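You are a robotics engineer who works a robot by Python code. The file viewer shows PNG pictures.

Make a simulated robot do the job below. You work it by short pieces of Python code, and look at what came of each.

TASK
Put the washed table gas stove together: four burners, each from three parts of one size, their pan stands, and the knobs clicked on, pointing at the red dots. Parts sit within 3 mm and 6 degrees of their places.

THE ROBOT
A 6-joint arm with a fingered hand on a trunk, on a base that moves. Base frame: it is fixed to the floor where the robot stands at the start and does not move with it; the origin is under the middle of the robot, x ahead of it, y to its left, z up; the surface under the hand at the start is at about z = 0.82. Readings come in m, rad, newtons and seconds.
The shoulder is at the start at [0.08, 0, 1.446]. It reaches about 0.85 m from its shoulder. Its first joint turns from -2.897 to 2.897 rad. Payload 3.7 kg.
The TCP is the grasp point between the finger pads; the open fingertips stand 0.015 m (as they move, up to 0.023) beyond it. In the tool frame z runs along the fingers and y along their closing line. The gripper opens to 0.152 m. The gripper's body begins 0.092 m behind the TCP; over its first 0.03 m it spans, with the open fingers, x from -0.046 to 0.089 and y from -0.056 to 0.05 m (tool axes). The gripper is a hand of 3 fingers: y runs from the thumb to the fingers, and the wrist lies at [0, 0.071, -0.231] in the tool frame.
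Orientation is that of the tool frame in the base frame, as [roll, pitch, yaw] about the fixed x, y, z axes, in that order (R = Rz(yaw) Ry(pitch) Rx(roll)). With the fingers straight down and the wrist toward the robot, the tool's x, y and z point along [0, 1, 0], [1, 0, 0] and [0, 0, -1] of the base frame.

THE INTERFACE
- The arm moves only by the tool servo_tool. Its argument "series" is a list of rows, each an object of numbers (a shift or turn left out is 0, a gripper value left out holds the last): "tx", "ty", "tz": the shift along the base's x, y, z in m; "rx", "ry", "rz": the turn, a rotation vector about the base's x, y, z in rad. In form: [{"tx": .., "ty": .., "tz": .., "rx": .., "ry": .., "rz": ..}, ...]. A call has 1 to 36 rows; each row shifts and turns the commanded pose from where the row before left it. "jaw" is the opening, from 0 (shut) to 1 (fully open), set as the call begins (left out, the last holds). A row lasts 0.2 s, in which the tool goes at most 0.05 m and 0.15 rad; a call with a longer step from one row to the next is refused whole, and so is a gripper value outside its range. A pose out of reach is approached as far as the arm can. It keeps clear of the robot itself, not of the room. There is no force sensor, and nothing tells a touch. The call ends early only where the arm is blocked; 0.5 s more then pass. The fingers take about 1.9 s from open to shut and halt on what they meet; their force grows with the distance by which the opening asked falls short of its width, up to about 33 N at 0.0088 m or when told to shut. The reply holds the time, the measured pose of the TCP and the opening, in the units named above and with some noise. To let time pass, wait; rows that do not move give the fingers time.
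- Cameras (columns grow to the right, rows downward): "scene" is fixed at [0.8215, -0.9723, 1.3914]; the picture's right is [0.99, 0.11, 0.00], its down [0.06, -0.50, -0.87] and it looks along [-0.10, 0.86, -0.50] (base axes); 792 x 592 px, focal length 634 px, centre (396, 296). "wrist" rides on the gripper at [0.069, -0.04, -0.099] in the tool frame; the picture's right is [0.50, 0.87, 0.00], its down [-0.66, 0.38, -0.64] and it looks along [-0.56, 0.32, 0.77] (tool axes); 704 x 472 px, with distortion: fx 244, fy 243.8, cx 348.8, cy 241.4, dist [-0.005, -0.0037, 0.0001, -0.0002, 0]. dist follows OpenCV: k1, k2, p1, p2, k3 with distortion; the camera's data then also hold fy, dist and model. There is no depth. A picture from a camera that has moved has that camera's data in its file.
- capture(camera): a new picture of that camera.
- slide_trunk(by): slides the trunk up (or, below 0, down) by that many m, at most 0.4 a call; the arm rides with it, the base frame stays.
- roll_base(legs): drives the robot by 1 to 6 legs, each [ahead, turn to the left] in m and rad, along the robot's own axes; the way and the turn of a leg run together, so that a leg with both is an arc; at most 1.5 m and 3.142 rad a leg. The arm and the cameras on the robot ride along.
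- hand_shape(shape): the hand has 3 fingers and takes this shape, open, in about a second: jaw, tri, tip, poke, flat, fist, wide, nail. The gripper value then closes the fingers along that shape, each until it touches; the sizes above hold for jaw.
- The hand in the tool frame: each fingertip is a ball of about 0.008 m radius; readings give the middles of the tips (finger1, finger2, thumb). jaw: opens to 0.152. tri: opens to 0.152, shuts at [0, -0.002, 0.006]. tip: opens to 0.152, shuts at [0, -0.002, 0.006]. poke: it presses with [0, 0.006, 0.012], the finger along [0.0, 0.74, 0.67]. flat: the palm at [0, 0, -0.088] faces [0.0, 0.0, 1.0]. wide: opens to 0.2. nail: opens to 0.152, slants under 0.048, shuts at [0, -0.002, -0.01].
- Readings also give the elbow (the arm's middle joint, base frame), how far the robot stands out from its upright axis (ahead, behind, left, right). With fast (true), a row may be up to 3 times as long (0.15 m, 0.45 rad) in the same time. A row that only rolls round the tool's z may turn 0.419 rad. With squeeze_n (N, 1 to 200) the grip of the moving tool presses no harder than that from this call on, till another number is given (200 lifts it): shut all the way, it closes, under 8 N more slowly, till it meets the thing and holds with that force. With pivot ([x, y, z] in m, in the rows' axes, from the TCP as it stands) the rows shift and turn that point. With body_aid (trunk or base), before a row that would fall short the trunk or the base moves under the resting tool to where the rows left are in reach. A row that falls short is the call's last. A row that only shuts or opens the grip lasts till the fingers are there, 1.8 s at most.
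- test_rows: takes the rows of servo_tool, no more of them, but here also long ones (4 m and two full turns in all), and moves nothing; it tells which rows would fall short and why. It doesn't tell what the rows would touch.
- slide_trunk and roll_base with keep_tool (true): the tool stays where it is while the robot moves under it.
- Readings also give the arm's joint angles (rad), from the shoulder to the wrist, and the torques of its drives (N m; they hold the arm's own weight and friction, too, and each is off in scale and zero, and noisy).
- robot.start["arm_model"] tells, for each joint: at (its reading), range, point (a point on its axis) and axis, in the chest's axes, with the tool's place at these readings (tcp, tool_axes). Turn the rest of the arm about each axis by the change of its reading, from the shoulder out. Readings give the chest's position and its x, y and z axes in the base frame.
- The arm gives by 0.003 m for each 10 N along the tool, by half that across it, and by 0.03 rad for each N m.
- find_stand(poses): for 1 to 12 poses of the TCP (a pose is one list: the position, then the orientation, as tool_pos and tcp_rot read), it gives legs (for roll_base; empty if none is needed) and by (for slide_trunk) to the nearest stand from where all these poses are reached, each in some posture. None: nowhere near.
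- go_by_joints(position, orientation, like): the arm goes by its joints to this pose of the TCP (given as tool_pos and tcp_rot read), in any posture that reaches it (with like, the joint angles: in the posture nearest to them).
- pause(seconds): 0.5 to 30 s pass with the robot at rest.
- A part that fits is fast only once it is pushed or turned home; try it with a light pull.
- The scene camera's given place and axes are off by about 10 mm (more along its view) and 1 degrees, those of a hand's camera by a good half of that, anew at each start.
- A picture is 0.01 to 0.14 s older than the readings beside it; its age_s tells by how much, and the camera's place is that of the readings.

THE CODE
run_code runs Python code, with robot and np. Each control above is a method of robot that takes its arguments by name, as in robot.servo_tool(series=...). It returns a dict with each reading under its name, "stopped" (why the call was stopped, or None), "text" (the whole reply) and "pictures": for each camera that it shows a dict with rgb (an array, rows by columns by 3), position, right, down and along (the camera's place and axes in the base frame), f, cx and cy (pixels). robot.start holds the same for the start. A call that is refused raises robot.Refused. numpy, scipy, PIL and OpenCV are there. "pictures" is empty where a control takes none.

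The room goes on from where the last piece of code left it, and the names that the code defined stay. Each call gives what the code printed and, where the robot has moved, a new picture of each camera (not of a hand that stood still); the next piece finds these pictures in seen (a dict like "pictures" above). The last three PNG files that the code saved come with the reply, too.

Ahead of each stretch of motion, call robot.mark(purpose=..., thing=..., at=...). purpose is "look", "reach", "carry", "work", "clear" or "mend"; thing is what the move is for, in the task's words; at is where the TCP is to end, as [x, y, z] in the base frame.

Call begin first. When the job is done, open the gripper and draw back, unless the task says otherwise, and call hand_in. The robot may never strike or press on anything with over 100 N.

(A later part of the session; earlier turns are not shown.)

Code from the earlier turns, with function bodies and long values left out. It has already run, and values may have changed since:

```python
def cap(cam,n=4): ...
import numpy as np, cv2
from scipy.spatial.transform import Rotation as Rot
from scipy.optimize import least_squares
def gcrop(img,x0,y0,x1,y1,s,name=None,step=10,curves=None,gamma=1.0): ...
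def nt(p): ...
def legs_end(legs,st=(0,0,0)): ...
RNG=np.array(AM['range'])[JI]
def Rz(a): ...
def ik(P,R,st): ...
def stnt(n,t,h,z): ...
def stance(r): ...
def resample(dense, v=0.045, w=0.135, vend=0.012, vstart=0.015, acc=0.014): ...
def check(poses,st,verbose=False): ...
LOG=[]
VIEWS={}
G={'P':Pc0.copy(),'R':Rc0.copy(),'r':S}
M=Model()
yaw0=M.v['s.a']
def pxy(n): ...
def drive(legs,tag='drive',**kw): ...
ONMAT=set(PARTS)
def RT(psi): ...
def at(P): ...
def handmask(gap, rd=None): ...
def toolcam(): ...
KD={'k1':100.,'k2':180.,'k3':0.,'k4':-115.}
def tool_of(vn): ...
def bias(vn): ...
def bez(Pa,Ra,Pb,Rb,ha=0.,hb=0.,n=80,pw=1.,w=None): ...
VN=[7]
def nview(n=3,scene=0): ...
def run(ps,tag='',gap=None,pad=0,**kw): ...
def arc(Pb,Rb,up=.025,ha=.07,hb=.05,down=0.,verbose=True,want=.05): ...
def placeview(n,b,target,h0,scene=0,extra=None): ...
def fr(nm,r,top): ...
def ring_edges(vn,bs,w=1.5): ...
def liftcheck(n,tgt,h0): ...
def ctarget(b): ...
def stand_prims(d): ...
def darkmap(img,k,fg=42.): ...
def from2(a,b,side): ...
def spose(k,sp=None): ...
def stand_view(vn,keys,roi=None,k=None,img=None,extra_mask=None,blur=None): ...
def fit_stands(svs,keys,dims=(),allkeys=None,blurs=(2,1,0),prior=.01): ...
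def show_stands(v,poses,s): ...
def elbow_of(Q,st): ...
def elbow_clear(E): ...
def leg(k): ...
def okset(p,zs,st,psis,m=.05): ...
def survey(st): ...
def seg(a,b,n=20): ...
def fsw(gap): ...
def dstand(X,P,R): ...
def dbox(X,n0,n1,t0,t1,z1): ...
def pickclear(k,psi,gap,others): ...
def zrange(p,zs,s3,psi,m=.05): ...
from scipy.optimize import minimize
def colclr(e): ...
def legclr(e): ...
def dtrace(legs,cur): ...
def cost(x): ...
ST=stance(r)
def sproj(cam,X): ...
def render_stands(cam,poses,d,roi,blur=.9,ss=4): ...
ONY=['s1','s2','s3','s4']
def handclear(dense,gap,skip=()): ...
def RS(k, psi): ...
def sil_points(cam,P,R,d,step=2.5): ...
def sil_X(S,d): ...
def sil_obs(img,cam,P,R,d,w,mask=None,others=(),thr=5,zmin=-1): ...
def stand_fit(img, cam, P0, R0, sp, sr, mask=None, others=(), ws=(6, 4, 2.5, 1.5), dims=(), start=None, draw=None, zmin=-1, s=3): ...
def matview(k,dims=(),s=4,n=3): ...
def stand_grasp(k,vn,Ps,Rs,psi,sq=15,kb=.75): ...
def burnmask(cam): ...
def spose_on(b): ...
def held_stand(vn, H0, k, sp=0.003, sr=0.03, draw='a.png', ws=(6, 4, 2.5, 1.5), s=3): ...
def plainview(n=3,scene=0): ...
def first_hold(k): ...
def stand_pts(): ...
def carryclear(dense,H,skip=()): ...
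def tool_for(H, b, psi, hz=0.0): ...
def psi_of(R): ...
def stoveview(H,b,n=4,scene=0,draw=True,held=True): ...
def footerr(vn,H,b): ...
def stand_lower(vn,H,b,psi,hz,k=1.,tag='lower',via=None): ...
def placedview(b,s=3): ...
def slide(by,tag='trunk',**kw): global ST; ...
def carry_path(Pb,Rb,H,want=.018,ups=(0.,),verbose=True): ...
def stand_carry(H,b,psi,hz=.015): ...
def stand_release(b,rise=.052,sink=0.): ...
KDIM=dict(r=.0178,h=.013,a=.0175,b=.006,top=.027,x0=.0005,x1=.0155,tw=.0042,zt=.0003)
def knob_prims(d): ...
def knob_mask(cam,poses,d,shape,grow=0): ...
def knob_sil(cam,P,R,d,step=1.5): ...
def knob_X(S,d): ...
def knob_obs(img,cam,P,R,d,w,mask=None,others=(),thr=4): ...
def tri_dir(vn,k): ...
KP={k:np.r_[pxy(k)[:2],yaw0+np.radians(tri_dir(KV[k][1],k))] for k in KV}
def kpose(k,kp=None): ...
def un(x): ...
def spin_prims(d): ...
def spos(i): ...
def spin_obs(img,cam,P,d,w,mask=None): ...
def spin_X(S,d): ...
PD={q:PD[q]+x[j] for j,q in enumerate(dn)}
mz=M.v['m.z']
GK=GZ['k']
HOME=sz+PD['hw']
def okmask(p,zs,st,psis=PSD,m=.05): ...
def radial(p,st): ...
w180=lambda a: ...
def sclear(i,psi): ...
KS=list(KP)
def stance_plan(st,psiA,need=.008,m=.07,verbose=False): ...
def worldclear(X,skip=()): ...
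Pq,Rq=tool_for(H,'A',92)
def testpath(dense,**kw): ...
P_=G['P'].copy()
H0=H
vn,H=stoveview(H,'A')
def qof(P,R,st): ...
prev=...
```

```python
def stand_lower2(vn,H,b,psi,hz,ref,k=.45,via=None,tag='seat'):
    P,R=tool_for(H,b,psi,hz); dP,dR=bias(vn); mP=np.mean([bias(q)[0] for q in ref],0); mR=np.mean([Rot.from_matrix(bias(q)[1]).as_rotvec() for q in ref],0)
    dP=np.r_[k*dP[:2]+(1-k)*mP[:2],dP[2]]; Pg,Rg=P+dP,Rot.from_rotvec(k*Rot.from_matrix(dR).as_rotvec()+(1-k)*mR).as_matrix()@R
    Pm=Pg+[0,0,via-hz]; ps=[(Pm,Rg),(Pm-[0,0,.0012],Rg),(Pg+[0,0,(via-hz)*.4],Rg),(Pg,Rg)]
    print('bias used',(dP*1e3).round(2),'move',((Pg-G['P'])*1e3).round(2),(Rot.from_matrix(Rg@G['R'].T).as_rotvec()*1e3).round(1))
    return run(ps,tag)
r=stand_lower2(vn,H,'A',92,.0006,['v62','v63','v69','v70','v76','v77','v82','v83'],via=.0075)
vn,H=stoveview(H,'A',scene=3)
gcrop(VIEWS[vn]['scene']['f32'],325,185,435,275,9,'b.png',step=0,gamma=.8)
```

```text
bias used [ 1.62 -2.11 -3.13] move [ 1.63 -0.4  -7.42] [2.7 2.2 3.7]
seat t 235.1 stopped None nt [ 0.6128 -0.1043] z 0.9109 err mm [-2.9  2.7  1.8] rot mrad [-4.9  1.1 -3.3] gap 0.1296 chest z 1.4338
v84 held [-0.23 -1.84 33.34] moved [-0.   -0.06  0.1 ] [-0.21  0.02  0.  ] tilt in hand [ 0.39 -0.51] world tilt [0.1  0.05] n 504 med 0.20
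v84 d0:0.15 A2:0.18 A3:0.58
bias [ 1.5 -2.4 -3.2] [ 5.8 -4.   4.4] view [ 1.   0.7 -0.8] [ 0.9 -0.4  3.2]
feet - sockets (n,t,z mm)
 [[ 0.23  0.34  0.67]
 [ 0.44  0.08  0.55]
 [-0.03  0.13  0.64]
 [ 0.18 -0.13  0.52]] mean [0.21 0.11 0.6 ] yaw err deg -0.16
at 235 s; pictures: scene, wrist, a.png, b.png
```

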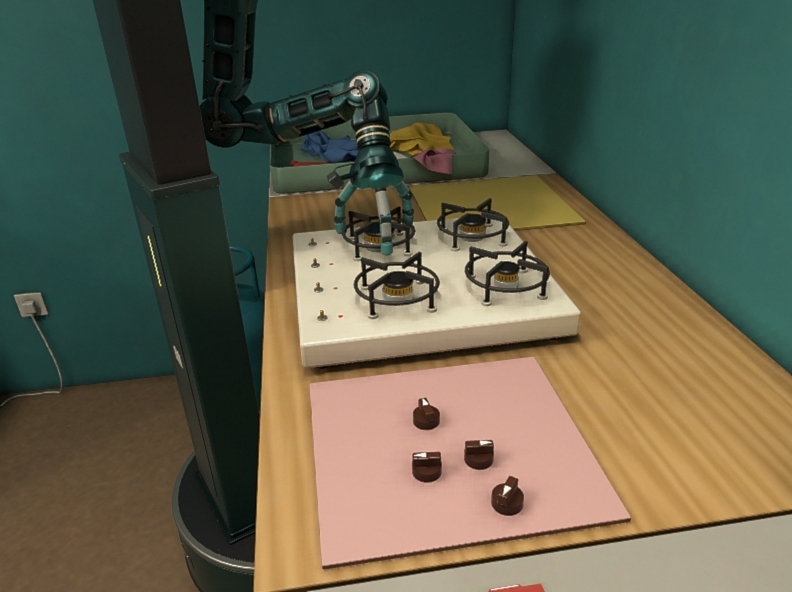

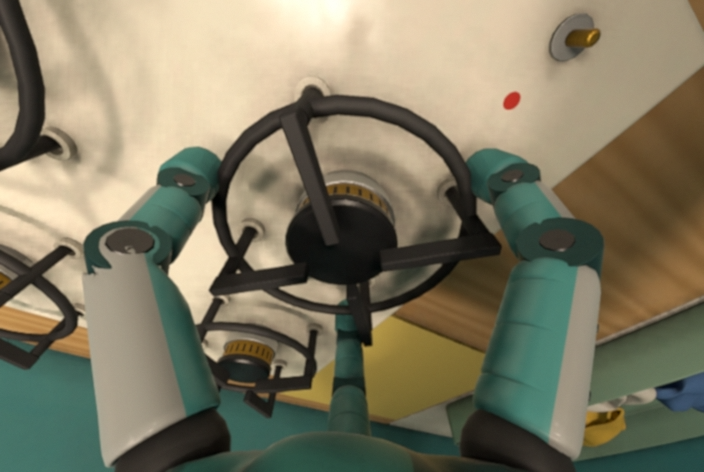

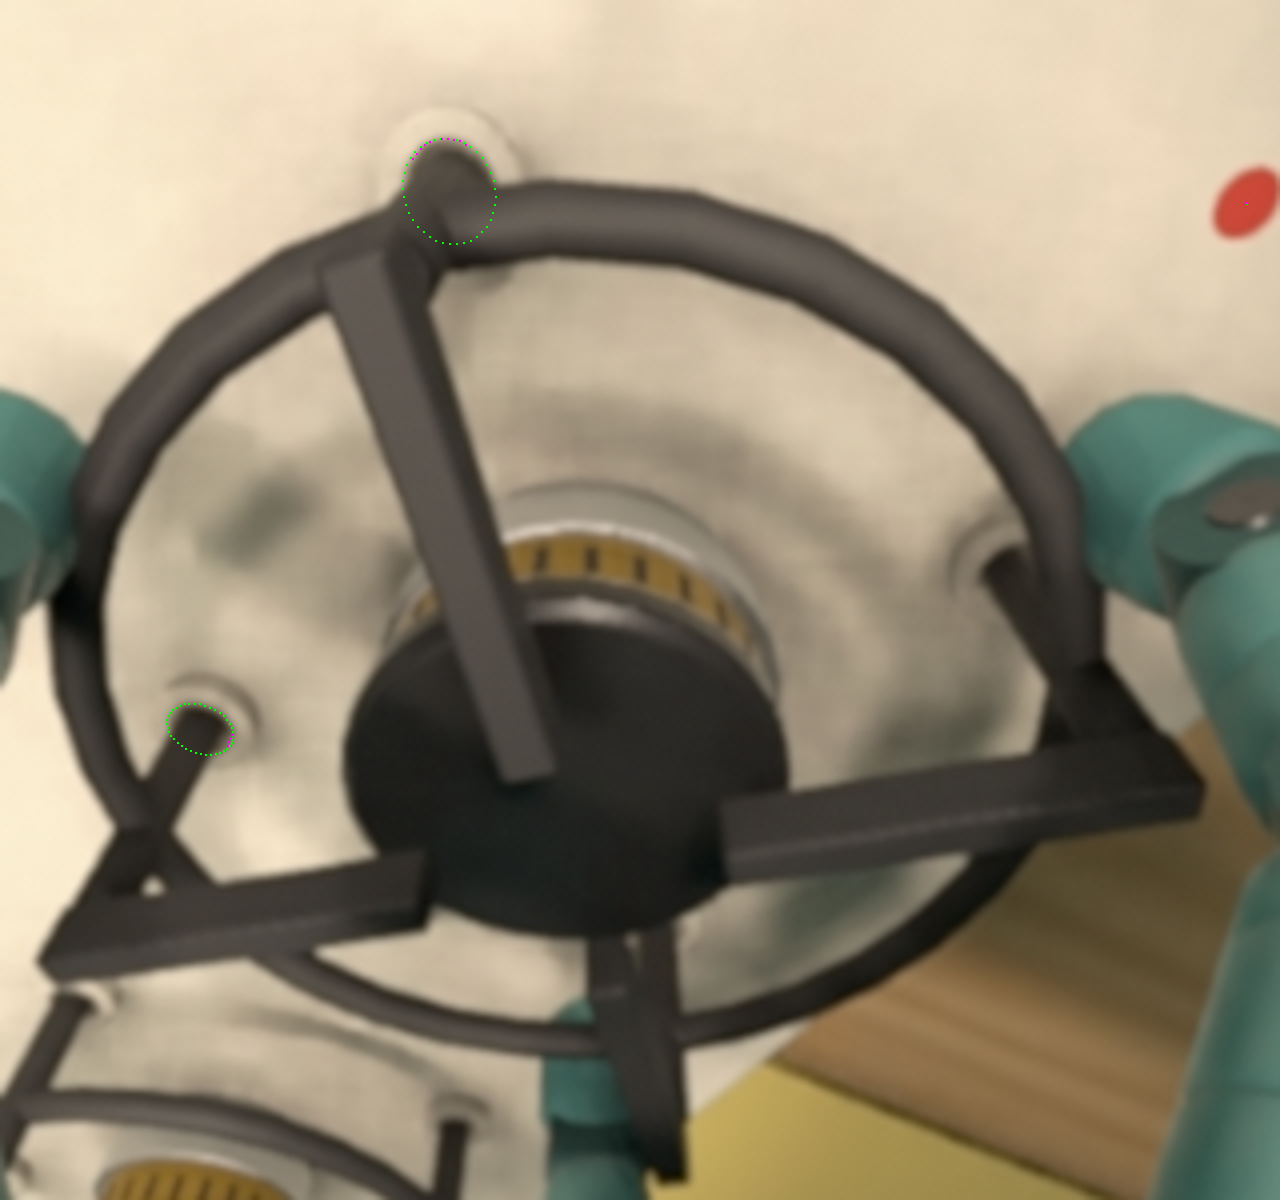

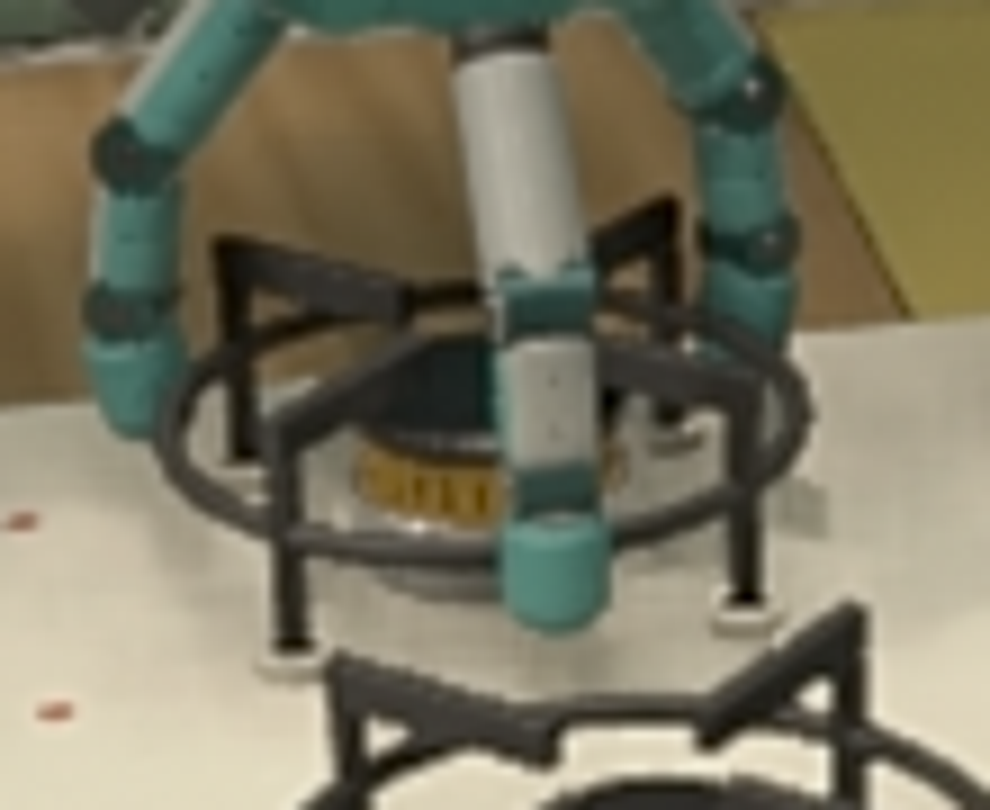

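```python
r=stand_release('A',rise=.078,sink=.0003)
vn=placedview('A')
s0=stance(G['r']); cur=(*nt(np.array([s0[0],s0[1],0])),s0[2]-yaw0); print(cur)
def legclr(e): return min(np.hypot(max(.427-e[0],0),.303-e[1]),np.hypot(max(.427-e[0],0),-.69-e[1]))-.268
hand_rel=Rz(s0[2]).T@(G['P']-[s0[0],s0[1],0])
for hg in (20,0,-15,-30):
    h=np.radians(hg); goal=(.295-.08*np.cos(h),-.48-.08*np.sin(h),h); print('goal',np.round(goal,3),'leg %.3f'%legclr(goal))
    cons=[{'type':'eq','fun':lambda x:np.array(legs_end(x.reshape(-1,2),cur))-goal},{'type':'ineq','fun':lambda x:np.array([colclr(e)-.027 for e in dtrace(x.reshape(-1,2),cur)]+[legclr(e)-min(.04,legclr(goal)-.002) for e in dtrace(x.reshape(-1,2),cur)]+[e[0]-.05 for e in dtrace(x.reshape(-1,2),cur)])}]
    for x0 in ([-.2,1.,-.3,0,-.05,-1.2],[-.25,-.9,.2,-.9,.25,.9]):
        o=minimize(cost,x0,constraints=cons,method='SLSQP'); L=o.x.reshape(-1,2); T=dtrace(L,cur)
        hp=np.array([np.array(e[:2])+Rz(e[2])[:2,:2]@hand_rel[:2] for e in T])
        print('  ',o.success,L.round(3).tolist(),'cost %.2f'%cost(o.x),'hand path %.2f'%np.linalg.norm(np.diff(hp,axis=0),axis=1).sum(),hp[[9,19,29]].round(2).tolist())
```

```text
(np.float64(0.059), np.float64(0.345))
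release t 238.0 stopped None nt [ 0.6113 -0.1062] z 0.9901 err mm [-3.8  0.4  3. ] rot mrad [-4.9  1.1 -3.3] gap 0.1521 chest z 1.4338
[[0.0726, 0.0419, 0.0069], [-0.0734, 0.0418, 0.007], [0.0005, -0.084, 0.0055]]
v85 d0:0.00
stand on A off (n,t,z) [ 0.3 -0.1  0.7] rot deg [ 0.02  0.04 -0.17] med 0.13 view [ 0.1 -0.3 -0.1]
(np.float64(0.36623181642331787), np.float64(-0.016630894121398995), np.float64(0.3983613618090999))
goal [ 0.22  -0.507  0.349] leg 0.008
   True [[-0.256, 1.224], [-0.291, -0.243], [0.003, -1.03]] cost 0.95 hand path 0.82 [[0.41, -0.02], [0.43, -0.35], [0.46, -0.61]]
   True [[-0.203, -1.782], [0.579, -0.336], [-0.002, 2.069]] cost 1.59 hand path 1.63 [[0.07, -0.16], [0.01, -0.67], [0.46, -0.61]]
goal [ 0.215 -0.48   0.   ] leg 0.030
   True [[-0.238, 1.167], [-0.314, -0.439], [0.054, -1.126]] cost 1.00 hand path 0.87 [[0.42, -0.01], [0.42, -0.41], [0.41, -0.66]]
   True [[-0.247, -1.656], [0.532, -0.532], [0.044, 1.79]] cost 1.48 hand path 1.52 [[0.05, -0.16], [-0.03, -0.6], [0.41, -0.66]]
goal [ 0.218 -0.459 -0.262] leg 0.043
   True [[-0.218, 1.099], [-0.329, -0.57], [0.097, -1.189]] cost 1.02 hand path 0.90 [[0.44, -0.0], [0.39, -0.44], [0.36, -0.68]]
   True [[-0.348, -1.264], [0.409, -0.955], [0.173, 1.558]] cost 1.37 hand path 1.41 [[0.04, -0.21], [-0.08, -0.47], [0.36, -0.68]]
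goal [ 0.226 -0.44  -0.524] leg 0.053
   True [[-0.237, 0.997], [-0.307, -0.77], [0.17, -1.149]] cost 1.04 hand path 0.88 [[0.44, -0.03], [0.33, -0.48], [0.3, -0.69]]
   True [[-0.339, -1.142], [0.31, -1.043], [0.229, 1.263]] cost 1.24 hand path 1.28 [[0.07, -0.23], [-0.08, -0.39], [0.3, -0.69]]
at 238 s; pictures: scene, wrist, a.png
```

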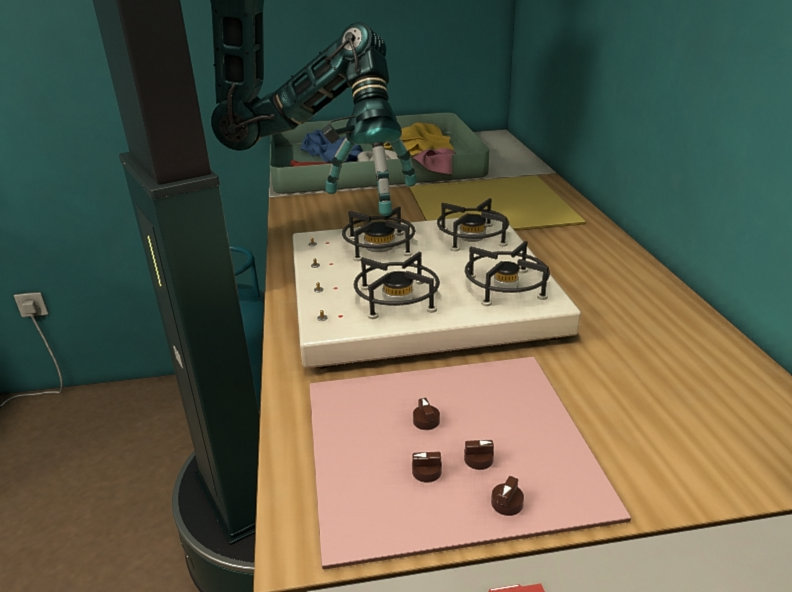

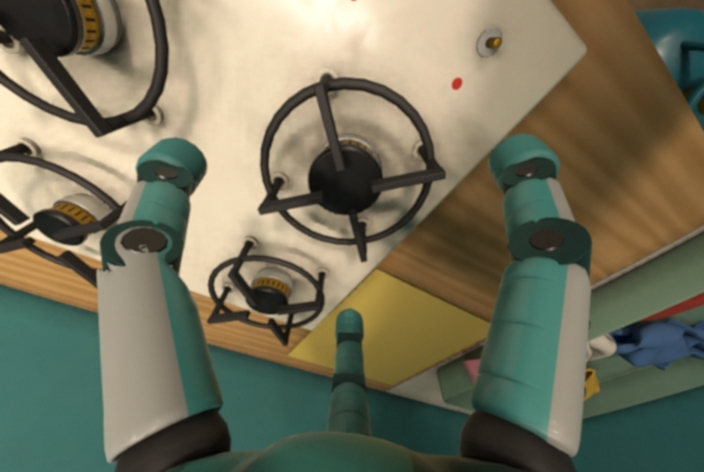

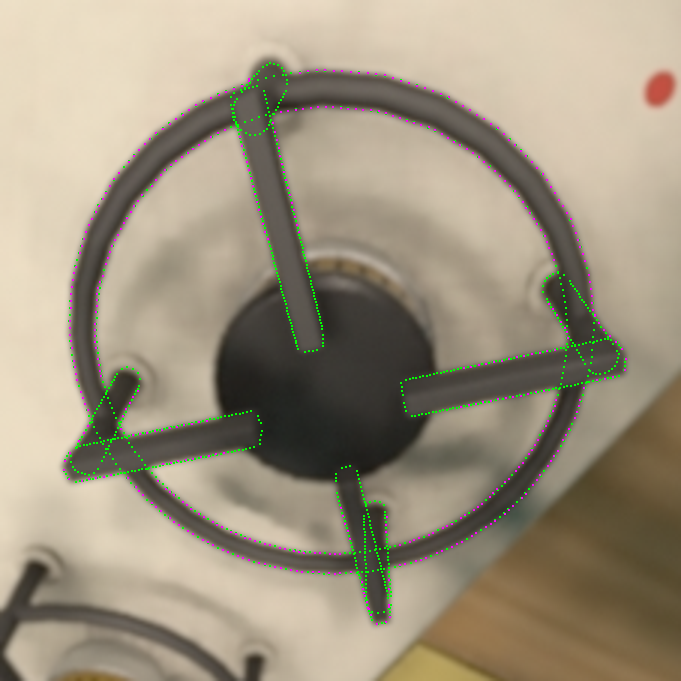

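```python
c0=M.cam('v0'); B=[nt(c0.onz(np.array([uv],float),0.)[0]) for uv in ((100,212),(65,182),(25,172),(200,330),(10,280))]; print(np.round(B,2))
h=np.radians(-15); goal=(.295-.08*np.cos(h),-.48-.08*np.sin(h),h)
L=np.array([[-0.218,1.099],[-0.329,-0.57],[0.097,-1.189]]); T=dtrace(L,cur); print(T[19],min(map(colclr,T)),min(map(legclr,T)))
assert min(np.hypot(e[0]-b[0],e[1]+-b[1]) for e in T for b in B)>.45
robot.mark(purpose='reach',thing='knob',at=at(pxy('k2')+[0,0,mz+GK]))
r=drive(L[:2]); ST=stance(r)
```

```text
[[-0.59 -1.  ]
 [-0.68 -0.85]
 [-0.84 -0.83]
 [-0.28 -2.07]
 [-1.43 -1.72]]
(np.float64(0.13149057424682775), np.float64(-0.48884442059499444), np.float64(0.9273613618091)) 0.027013448696342424 0.04362085631522039
drive t 243.4 stopped None nt [ 0.3779 -0.4515] z 0.9908 err mm [-1.5 -1.1  3.7] rot mrad [-5.3 -5.  -5.4] gap 0.1521 chest z 1.4336
t: 243.4
tool_pos: [0.4944, -0.3197, 0.9908]
tcp_rot: [-3.13, -0.003, -2.292]
finger_gap: 0.1521
shape: jaw
fingertips: [[0.0726, 0.0419, 0.0069], [-0.0734, 0.0418, 0.007], [0.0005, -0.084, 0.0055]]
joint angles: [0.674, -0.265, 0.0, 2.461, -0.7, -1.854, -2.217]
joint torques: [0.88, 1.23, 0.16, 5.49, -0.5, 0.27, -0.06]
elbow: [0.2376, -0.3876, 1.0964]
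trunk travel left (down, up): [-0.795, 0.045]
robot x, y, heading: [0.2557, -0.4336, 1.197]
stands out: [0.284, 0.268, 0.304, 0.304]
chest position: [0.2577, -0.4341, 1.4336]
chest axes: [[0.3611, 0.9325, 0.0011], [-0.9325, 0.3611, 0.0001], [-0.0003, -0.0011, 1.0]]
base nt [ 0.118  -0.4909] 51.64952843439481
at 243 s; pictures: scene, wrist
```

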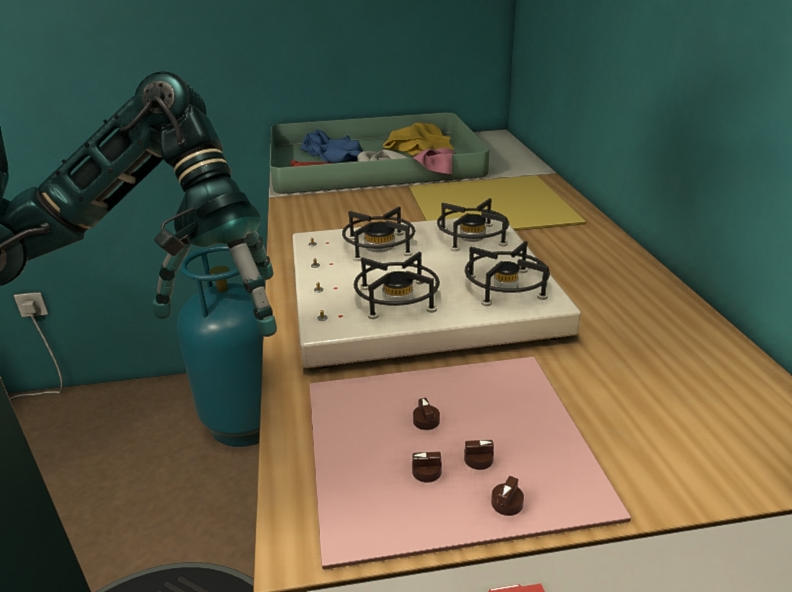

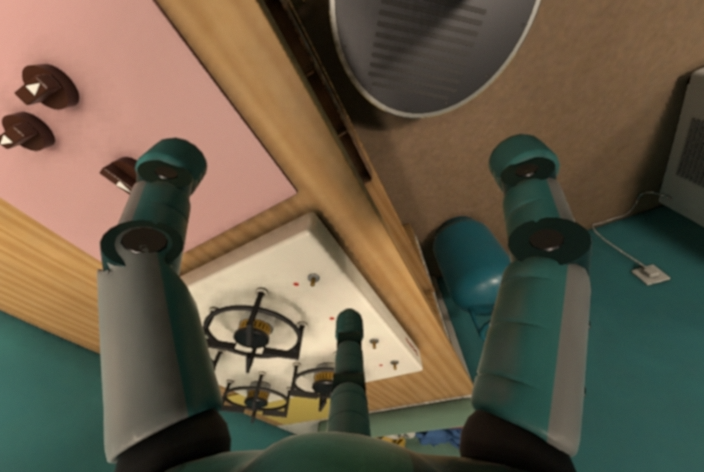

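```python
RNG[1,0]=-.35
SCG=cap('scene',8)
s0=stance(G['r']); cur=(*nt(np.array([s0[0],s0[1],0])),s0[2]-yaw0)
for ln in (.08,.095,.11,.125):
    for hg in (0,-10,-20,-30):
        L3=[[ln,np.radians(hg)-cur[2]]]; T=dtrace(L3,cur); e=T[-1]; st_=stnt(e[0],e[1],hg,ST[3]); b=stance_plan(st_,60)
        print(ln,hg,np.round(e[:2],3),'sh',np.round([e[0]+.08*np.cos(e[2]),e[1]+.08*np.sin(e[2])],3),'leg %.3f'%min(map(legclr,T)),round(b[0]),[(a,b_,int(c),d,e_,f) for a,b_,c,d,e_,f in b[1]] if b[1] else None)
```

```text
0.08 0 [ 0.188 -0.457] sh [ 0.268 -0.457] leg 0.066 792 [('k1', 0, 65, 79, -32, -92), ('k4', 2, 60, 91, -169, 148), ('k2', 1, 100, 128, -72, -125), ('k3', 3, -90, -67, -82, -109)]
0.08 -10 [ 0.189 -0.464] sh [ 0.268 -0.478] leg 0.060 782 [('k1', 0, 70, 81, -27, -88), ('k4', 2, 55, 84, -174, 140), ('k2', 1, 100, 125, -72, -127), ('k3', 3, -90, -69, -82, -113)]
0.08 -20 [ 0.19 -0.47] sh [ 0.265 -0.498] leg 0.055 782 [('k1', 0, 75, 83, -22, -84), ('k4', 2, 55, 81, -174, 138), ('k2', 1, 100, 122, -72, -128), ('k3', 3, -90, -72, -82, -117)]
0.08 -30 [ 0.19  -0.477] sh [ 0.259 -0.517] leg 0.051 782 [('k1', 0, 75, 79, -22, -84), ('k4', 2, 55, 79, -174, 137), ('k2', 1, 100, 119, -72, -129), ('k3', 3, -90, -75, -82, -119)]
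0.095 0 [ 0.201 -0.451] sh [ 0.281 -0.451] leg 0.061 787 [('k1', 0, 65, 81, -32, -93), ('k4', 2, 55, 87, -174, 142), ('k2', 1, 100, 130, -72, -126), ('k3', 3, -95, -70, -87, -114)]
0.095 -10 [ 0.203 -0.459] sh [ 0.281 -0.473] leg 0.054 787 [('k1', 0, 70, 82, -27, -89), ('k4', 2, 55, 85, -174, 139), ('k2', 1, 100, 127, -72, -128), ('k3', 3, -95, -73, -87, -119)]
0.095 -20 [ 0.204 -0.467] sh [ 0.279 -0.494] leg 0.048 782 [('k1', 0, 75, 84, -22, -85), ('k4', 2, 55, 82, -174, 137), ('k2', 1, 100, 124, -72, -130), ('k3', 3, -90, -71, -82, -118)]
0.095 -30 [ 0.204 -0.474] sh [ 0.273 -0.514] leg 0.042 782 [('k1', 0, 80, 85, -17, -80), ('k4', 2, 55, 80, -174, 135), ('k2', 1, 100, 120, -72, -131), ('k3', 3, -90, -74, -82, -120)]
0.11 0 [ 0.214 -0.445] sh [ 0.294 -0.445] leg 0.057 787 [('k1', 0, 65, 82, -32, -94), ('k4', 2, 55, 89, -174, 141), ('k2', 1, 100, 132, -72, -127), ('k3', 3, -95, -69, -87, -114)]
0.11 -10 [ 0.216 -0.454] sh [ 0.295 -0.467] leg 0.049 787 [('k1', 0, 70, 84, -27, -90), ('k4', 2, 55, 86, -174, 138), ('k2', 1, 100, 129, -72, -130), ('k3', 3, -95, -72, -87, -120)]
0.11 -20 [ 0.217 -0.463] sh [ 0.292 -0.49 ] leg 0.041 787 [('k1', 0, 75, 85, -22, -86), ('k4', 2, 55, 84, -174, 135), ('k2', 1, 100, 125, -72, -131), ('k3', 3, -95, -75, -87, -124)]
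0.11 -30 [ 0.217 -0.472] sh [ 0.286 -0.512] leg 0.035 782 [('k1', 0, 80, 86, -17, -82), ('k4', 2, 55, 81, -174, 134), ('k2', 1, 100, 121, -72, -132), ('k3', 3, -90, -73, -82, -122)]
0.125 0 [ 0.227 -0.438] sh [ 0.307 -0.438] leg 0.054 1000000000 None
0.125 -10 [ 0.229 -0.449] sh [ 0.308 -0.462] leg 0.044 833 [('k2', 1, 100, 131, -72, -131), ('k1', 2, -110, -95, 153, 104), ('k3', 3, 130, 155, 138, 105), ('k4', 0, 100, 133, -129, 166)]
0.125 -20 [ 0.231 -0.459] sh [ 0.306 -0.486] leg 0.035 825 [('k4', 2, 55, 85, -174, 134), ('k2', 0, 135, 162, -37, -103), ('k3', 1, -110, -89, -102, -162), ('k1', 3, -105, -94, 158, 121)]
0.125 -30 [ 0.231 -0.469] sh [ 0.3   -0.509] leg 0.027 787 [('k1', 0, 85, 91, -12, -78), ('k4', 2, 55, 82, -174, 132), ('k2', 1, 100, 123, -72, -134), ('k3', 3, -95, -77, -87, -128)]
at 243 s; pictures: none, as the robot has not moved
```

```python
r=drive([[.088,round(np.radians(-4)-cur[2],4)]]); ST=stance(r); G['b0']=VN[0]+1
print(psi_of(G['R']),radial(G['P'],ST))
b=stance_plan(ST,psi_of(G['R'])); print(b)
for k in KS: print(k,round(radial(pxy(k),ST)),''.join('#' if a else '.' for a in okmask(pxy(k),(mz+GK,mz+GK+.04),ST,m=.07)))
for i in range(4): print(i,' ',round(radial(spos(i),ST)),''.join('#' if a else '.' for a in okmask(spos(i),(HOME+GK-.006,HOME+GK+.035),ST,m=.07)))
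```

```text
drive t 246.3 stopped None nt [ 0.3774 -0.6438] z 0.9901 err mm [-0.7 -0.5  3. ] rot mrad [-7.8  4.5 -7.9] gap 0.1521 chest z 1.4331
t: 246.3
tool_pos: [0.5508, -0.5036, 0.9901]
tcp_rot: [-3.129, -0.006, 3.03]
finger_gap: 0.1521
shape: jaw
fingertips: [[0.0726, 0.0419, 0.0069], [-0.0734, 0.0418, 0.007], [0.0005, -0.084, 0.0055]]
joint angles: [0.674, -0.267, 0.0, 2.461, -0.7, -1.854, -2.215]
joint torques: [0.63, 1.68, 0.07, 4.88, -0.39, 0.38, -0.15]
elbow: [0.3494, -0.3327, 1.0933]
trunk travel left (down, up): [-0.795, 0.045]
robot x, y, heading: [0.3219, -0.3745, 0.239]
stands out: [0.285, 0.268, 0.304, 0.304]
chest position: [0.3201, -0.3745, 1.4331]
chest axes: [[0.9707, 0.2403, 0.0005], [-0.2403, 0.9707, -0.0001], [-0.0005, 0.0, 1.0]]
base nt [ 0.1952 -0.4523] -3.2779157503790306
66.87913539307058 -61.04576396343607
(np.float64(775.3889107493003), [('k1', 0, np.float64(70.0), 85, -27, -87), ('k4', 2, np.float64(55.0), 86, -174, 142), ('k2', 1, np.float64(100.0), 129, -72, -126), ('k3', 3, np.float64(-90.0), -66, -82, -110)])
k1 -15 ##################................................##################...#
k2 -29 ###############...............................###################....###
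k3 -24 ###################..........................#####################....##
k4 -31 ##############................................###################...####
0   61 ###########....##################...............................########
1   54 #########....################.....................................######
2   43 #######....##############........................................#######
3   28 ...............#######.........................................######...
at 246 s; pictures: scene, wrist
```

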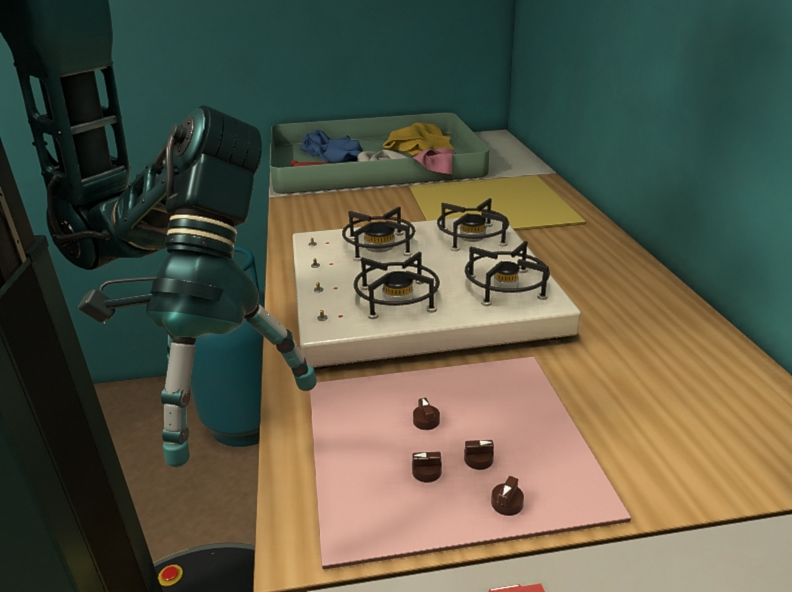

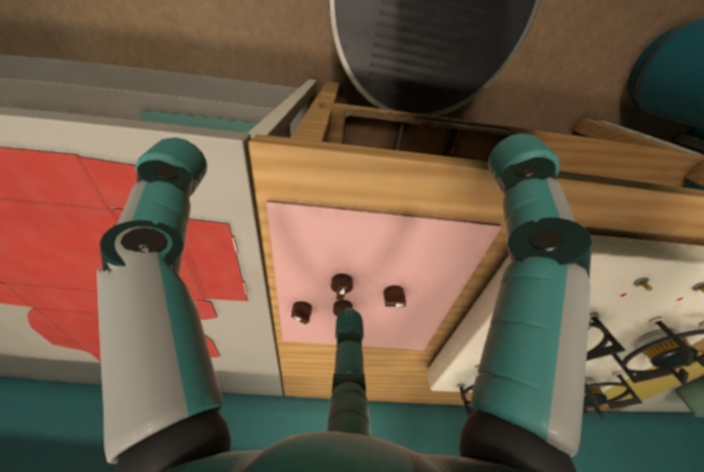

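```python
KGAP=2*KDIM['r']
def kbias(n=6):
    ks=[q for q in VIEWS if q in M.cams and int(q[1:])>=G['b0']][-n:]
    if not ks: return np.array([.001,-.001,-.002]),np.eye(3)
    return np.mean([bias(q)[0] for q in ks],0),Rot.from_rotvec(np.mean([Rot.from_matrix(bias(q)[1]).as_rotvec() for q in ks],0)).as_matrix()
def knob_fit(img,cam,P0,R0,sp,sr,mask=None,others=(),ws=(5,3,2,1.5),draw=None,s=7,start=None):
    d=KDIM; x=np.zeros(6); sp=np.ones(3)*sp; sr=np.ones(3)*sr
    if start is not None: x[:3]=start[0]-P0; x[3:6]=Rot.from_matrix(start[1]@R0.T).as_rotvec()
    un=lambda x:(P0+x[:3],Rot.from_rotvec(x[3:6]).as_matrix()@R0)
    for w in ws:
        S,uv,wt=knob_obs(img,cam,*un(x),d,w,mask,others); X=knob_X(S,d)
        def rs(x):
            P,R=un(x); return np.r_[x[:3]/sp*2,x[3:6]/sr*2,((sproj(cam,X@R.T+P)[0]-uv)*S[:,4:6]).sum(1)*wt/.25]
        def rho(z):
            o=np.array([2*(np.sqrt(1+z)-1),1/np.sqrt(1+z),-.5*(1+z)**-1.5]); o[0,:6]=z[:6]; o[1,:6]=1; o[2,:6]=0; return o
        o=least_squares(rs,x,loss=rho,x_scale=[.001]*3+[.03]*3); x=o.x
    P,R=un(x); e=rs(x)[6:]*.25/wt; sd=2*np.sqrt(np.diag(np.linalg.inv(o.jac.T@o.jac)))
    if draw:
        U=sproj(cam,knob_X(knob_sil(cam,P,R,d,1.),d)@R.T+P)[0]; lo=np.maximum(U.min(0)-25,0).astype(int); hi=np.minimum(U.max(0)+25,img.shape[1::-1]).astype(int)
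        gcrop(img,lo[0],lo[1],hi[0],hi[1],s,draw,step=0,curves=[U,(uv,(255,0,255))],gamma=.65)
    return P,R,dict(n=len(S),med=np.median(abs(e)),sd=sd)
def knob_hover(k,psi,hz=.05,dense=None):
    dP,dR=kbias(); Ph=pxy(k)+[0,0,mz+hz]+dP; Rh=dR@RT(psi); gap=KGAP+.015
    d=arc(Ph,Rh,up=0,ha=0,hb=.07) if dense is None else dense
    cl=handclear(d[::4]+d[-1:],gap); print('clear',(cl*1e3).round()); assert cl.min()>.004
    ps=resample(d,vend=.006); print(len(ps),check(ps,ST))
    robot.mark(purpose='reach',thing='knob',at=at(Ph-[0,0,hz-GK]))
    r=run(ps,'hover',gap=gap); print(r['fingertips']); return r
def knob_matview(k,n=4,gap=None):
    # camera from the reading, then every knob in sight fitted in it
    vn=nview(n,0); p=VIEWS[vn]; p['mask']=handmask(gap or G['r']['finger_gap']); M.addcam(vn,p,'wrist',.0007,.002); cam=M.cam(vn); out={}
    for q in sorted(ONMAT,key=lambda q:q!=k):
        P0,R0=kpose(q); uv,z=sproj(cam,P0[None]+[0,0,.013]); u,v=uv[0].astype(int)
        if z[0]<.03 or not(35<u<669 and 35<v<437) or (q!=k and p['mask'][v-12:v+12,u-12:u+12].any()): continue
        P,R,inf=knob_fit(p['f32'],cam,P0,R0,[.004,.004,.0015],[.004,.004,.06],p['mask'],[kpose(o) for o in ONMAT if o!=q],ws=(7,5,3,2,1.5),draw='a.png' if q==k else None); out[q]=(P,R)
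        print(vn,q,'shift',((P-P0)*1e3).round(2),'rot',np.degrees(Rot.from_matrix(R@R0.T).as_rotvec()).round(2),'n',inf['n'],'med %.2f'%inf['med'],'sd',(inf['sd']*[1e3,1e3,1e3,57,57,57]).round(2))
    Pt,Rt=tool_of(vn); print('knob - tool',((out[k][0]-Pt)*1e3).round(1),'bias',(bias(vn)[0]*1e3).round(1),(Rot.from_matrix(bias(vn)[1]).as_rotvec()*1e3).round(1))
    return vn,out[k]
for a in (65,70,75,80): print(a,[round(sclear(0,a-KD['k1'])*1e3)],check([(spos(0)+[0,0,PD['hw']+GK+h],RT(a-KD['k1'])) for h in (-.008,0,.035)],ST),check([(pxy('k1')+[0,0,mz+h],RT(a)) for h in (GK,.06)],ST))
psi=70; r=knob_hover('k1',psi)
vn,K=knob_matview('k1')
```

```text
65 [10] (np.float64(0.189), np.float64(0.542)) (np.float64(0.066), np.float64(0.512))
70 [18] (np.float64(0.145), np.float64(0.547)) (np.float64(0.112), np.float64(0.508))
75 [24] (np.float64(0.102), np.float64(0.552)) (np.float64(0.161), np.float64(0.504))
80 [31] (np.float64(0.06), np.float64(0.556)) (np.float64(0.21), np.float64(0.499))
margin 0.067 D 0.487 pw 1.0 bulge 0.1
clear [143. 141. 138. 132. 116. 106.  99.  94.  90.  86.  80.  74.  68.  61.  55.  47.  39.  31.  23.  15.  10.]
10 (np.float64(0.067), np.float64(0.489))
hover t 248.8 stopped None nt [ 0.6111 -0.5445] z 0.8782 err mm [-1.4  1.   4.1] rot mrad [-10.3   5.5  -3.4] gap 0.0488 chest z 1.4338
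[[0.025, 0.0151, 0.0042], [-0.0248, 0.0133, 0.005], [0.0007, -0.0311, 0.0049]]
v86 k1 shift [-1.1   1.04 -0.33] rot [-0.02 -0.04  0.2 ] n 90 med 0.19 sd [0.2  0.12 0.37 0.21 0.19 0.6 ]
v86 k2 shift [-1.01  0.84 -0.57] rot [ 0.15 -0.05  0.02] n 139 med 0.07 sd [0.11 0.1  0.21 0.14 0.18 0.35]
knob - tool [ -1.5  -0.8 -52. ] bias [ 0.7 -2.9 -3.6] [ 7.8 -7.   3.3]
at 249 s; pictures: scene, wrist, a.png
```

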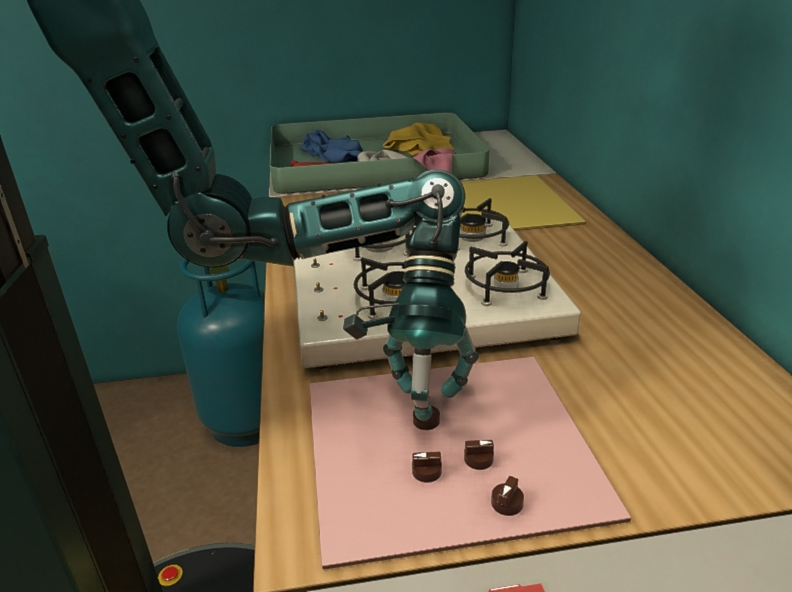

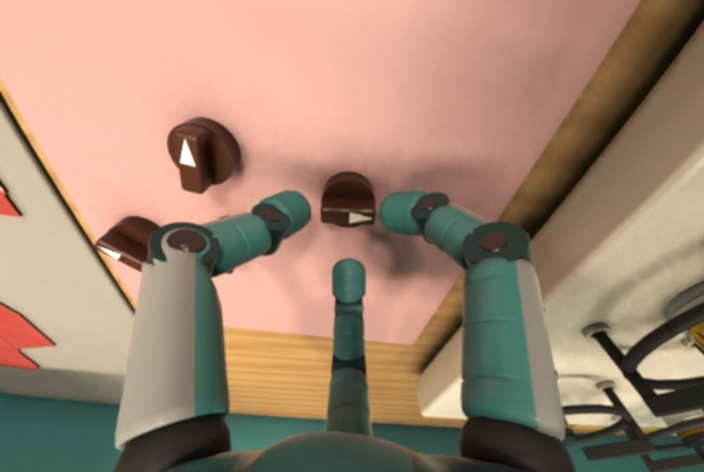

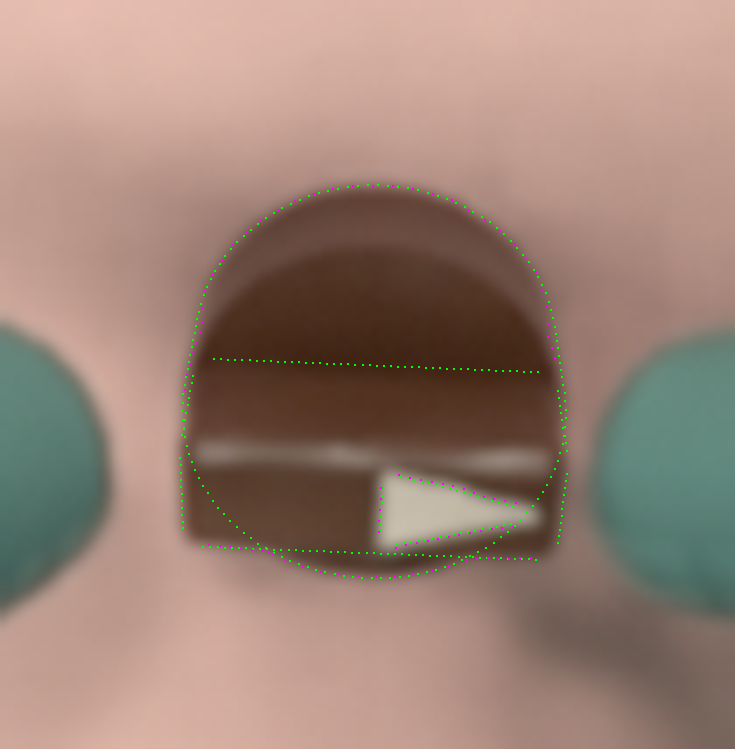

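```python
GK=.0192
def knob_grasp(k,vn,K,psi,sq=25):
    dP,dR=bias(vn); mP,mR=kbias(); kk=.6; b=kk*dP+(1-kk)*mP
    Pg=K[0]+[0,0,GK]+b; Rg=Rot.from_rotvec(kk*Rot.from_matrix(dR).as_rotvec()+(1-kk)*Rot.from_matrix(mR).as_rotvec()).as_matrix()@RT(psi)
    KP[k]=np.r_[K[0][:2],np.arctan2(K[1][1,0],K[1][0,0])]
    dense=bez(G['P'],G['R'],Pg,Rg,0,.6*(G['P'][2]-Pg[2]))
    ps=resample(dense,v=.014,vend=.004,vstart=.008,acc=.005); print(len(ps),check(ps,ST))
    run(ps,'down'); r=run([],'shut',gap=0,pad=1,squeeze_n=sq); print(r['fingertips']); return r
r=knob_grasp('k1',vn,K,psi)
vn=nview(4,0); gcrop(VIEWS[vn]['f32'],270,150,430,310,6,'a.png',step=10,gamma=.65)
```

```text
4 (np.float64(0.175), np.float64(0.508))
down t 250.0 stopped None nt [ 0.6112 -0.5471] z 0.8429 err mm [ 0.9 -0.6  1.6] rot mrad [-5.3  4.9 -8.7] gap 0.0518 chest z 1.4338
shut t 251.9 stopped None nt [ 0.6102 -0.5469] z 0.8446 err mm [-0.1 -0.7  3.3] rot mrad [-7.3  5.  -8.7] gap 0.0298 chest z 1.4338
[[0.0206, 0.0115, 0.0061], [-0.019, 0.0106, 0.0048], [-0.0001, -0.02, 0.0052]]
at 252 s; pictures: scene, wrist, a.png
```

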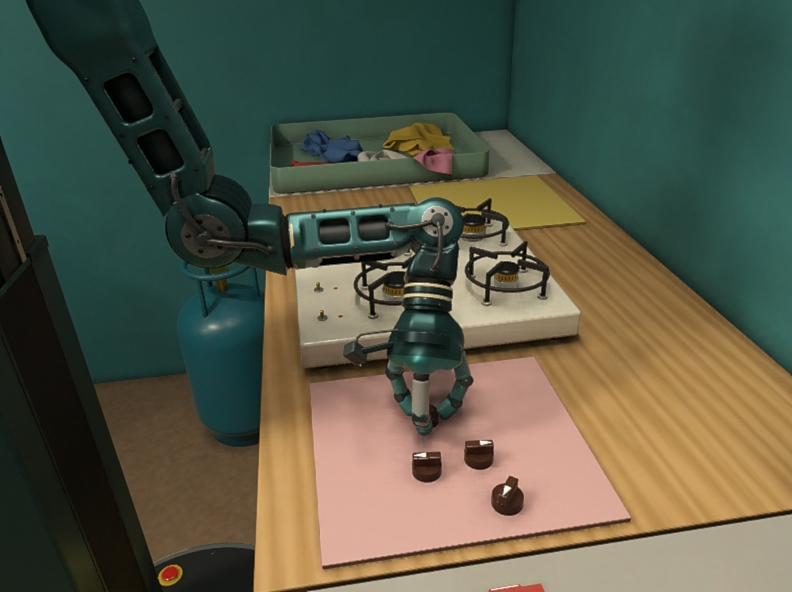

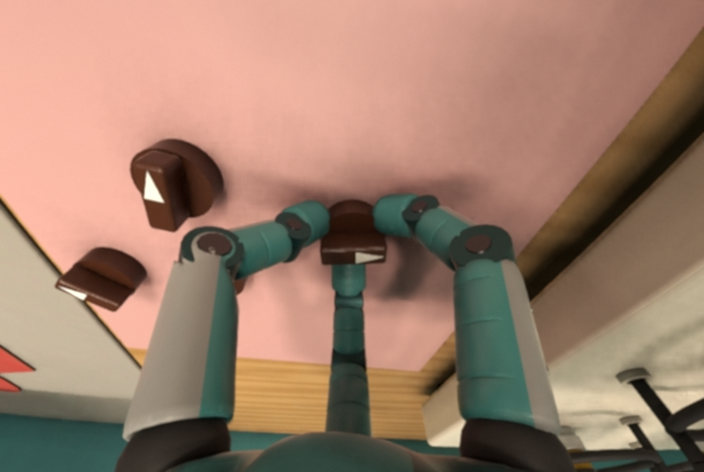

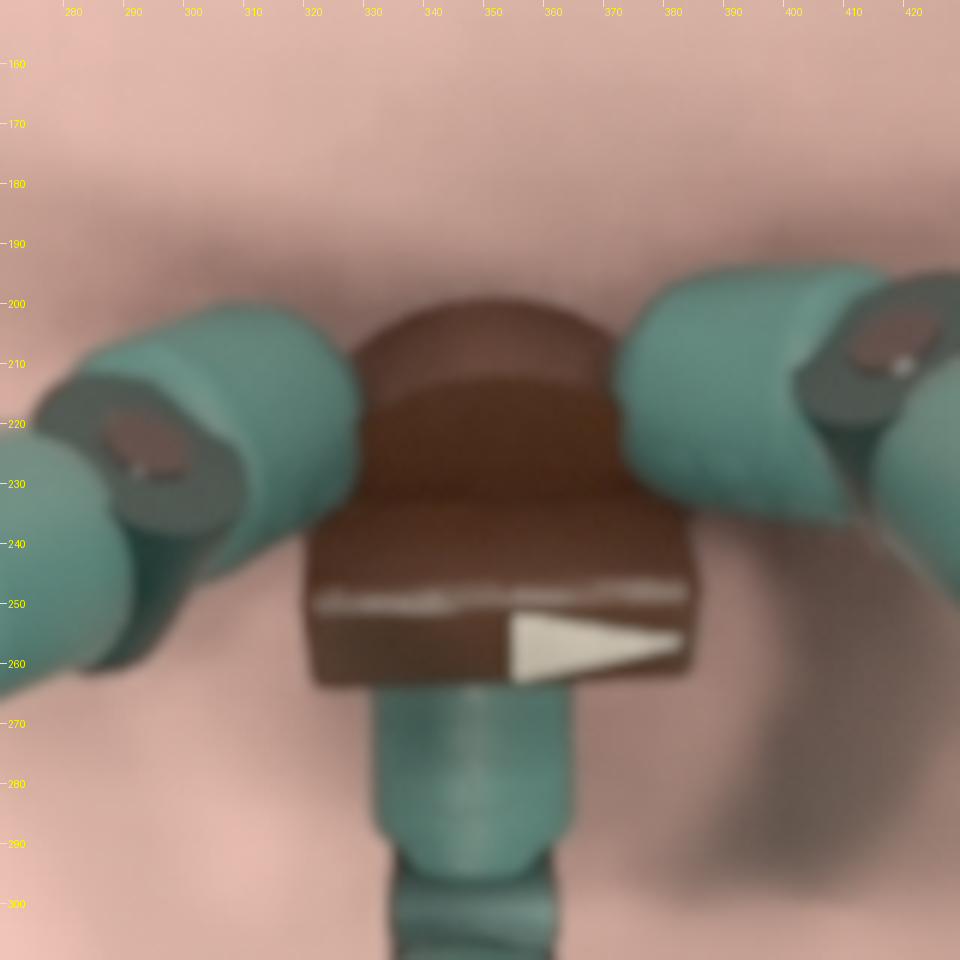

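```python
def kmask(img,gap=.031):
    g=cv2.GaussianBlur(img,(0,0),.7); teal=g[...,1]>g[...,0]*1.0+2
    m=handmask(gap).copy(); m[175:278,305:395]=False
    box=np.zeros_like(m); box[175:250,290:410]=True; box[225:250,330:368]=False
    return m|(cv2.dilate((teal&box).astype(np.uint8),np.ones((3,3)))>0)
def knob_first(k,vn):
    p=VIEWS[vn]; p['mask']=kmask(p['f32']); M.addcam(vn,p,'wrist',.0007,.002); cam=M.cam(vn); dz=[]
    for q in ONMAT:
        if q==k: continue
        P0,R0=kpose(q); uv,z=sproj(cam,P0[None]+[0,0,.013]); u,v=uv[0].astype(int)
        if z[0]<.03 or not(35<u<669 and 35<v<437) or p['mask'][v-12:v+12,u-12:u+12].any(): continue
        P,R,inf=knob_fit(p['f32'],cam,P0,R0,[.004,.004,.003],[.003,.003,.06],p['mask'],[kpose(o) for o in ONMAT if o!=q],ws=(7,5,3,2,1.5)); print('  ',q,'shift',((P-P0)*1e3).round(2),'sd z %.2f'%(inf['sd'][2]*1e3),inf['n']); dz.append((P[2]-P0[2],inf['sd'][2]))
    dz.append((0,.0007)); dz=np.array(dz); dz=(dz[:,0]/dz[:,1]**2).sum()/(1/dz[:,1]**2).sum()
    Pt,Rt=tool_of(vn); P,R=kpose(k); P=P+[0,0,dz]; H0=(Rt.T@(P-Pt),Rt.T@R); H0[0][:2]=0; print('mat dz %.2f'%(dz*1e3),'foot by mat %.2f'%(H0[0][2]*1e3))
    held_knob(vn,H0,[.003,.003,.003],[.04,.04,.1],ws=(7,5,3,2,1.5),draw='b.png')
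    return held_knob(vn,H0,[.003,.003,.0003],[.01,.01,.1],ws=(7,5,3,2,1.5))
def held_knob(vn,H0,sp,sr,ws=(3,2,1.5),draw='a.png',start=None):
    p=VIEWS[vn]; P,R,inf=knob_fit(p['f32'],toolcam(),H0[0],H0[1],sp,sr,kmask(p['f32']),ws=ws,draw=draw,start=start)
    T=np.array(p['read']['fingertips']); cen=np.linalg.solve(np.c_[2*T[:,:2],np.ones(3)],(T[:,:2]**2).sum(1))[:2]
    print(vn,'held',(P*1e3).round(2),'moved',((P-H0[0])*1e3).round(2),np.degrees(Rot.from_matrix(R@H0[1].T).as_rotvec()).round(2),'tilt in hand',np.degrees(R[:2,2]).round(2),'n',inf['n'],'med %.2f'%inf['med'],'sd',(inf['sd']*[1e3,1e3,1e3,57,57,57]).round(2),'tips',(cen*1e3).round(1))
    return P,R
H=knob_first('k1',vn)
```

```text
mat dz 0.00 foot by mat 18.48
v87 held [ 1.53  1.65 17.67] moved [ 1.53  1.65 -0.81] [ 1.94 -1.05 -3.07] tilt in hand [1.16 1.96] n 110 med 0.10 sd [0.18 0.21 0.28 0.53 0.47 0.65] tips [1.  1.8]
v87 held [ 1.59  2.12 18.01] moved [ 1.59  2.12 -0.47] [ 1.07 -0.33 -4.12] tilt in hand [0.43 1.11] n 108 med 0.16 sd [0.17 0.17 0.19 0.42 0.36 0.59] tips [1.  1.8]
at 252 s; pictures: b.png, a.png
```

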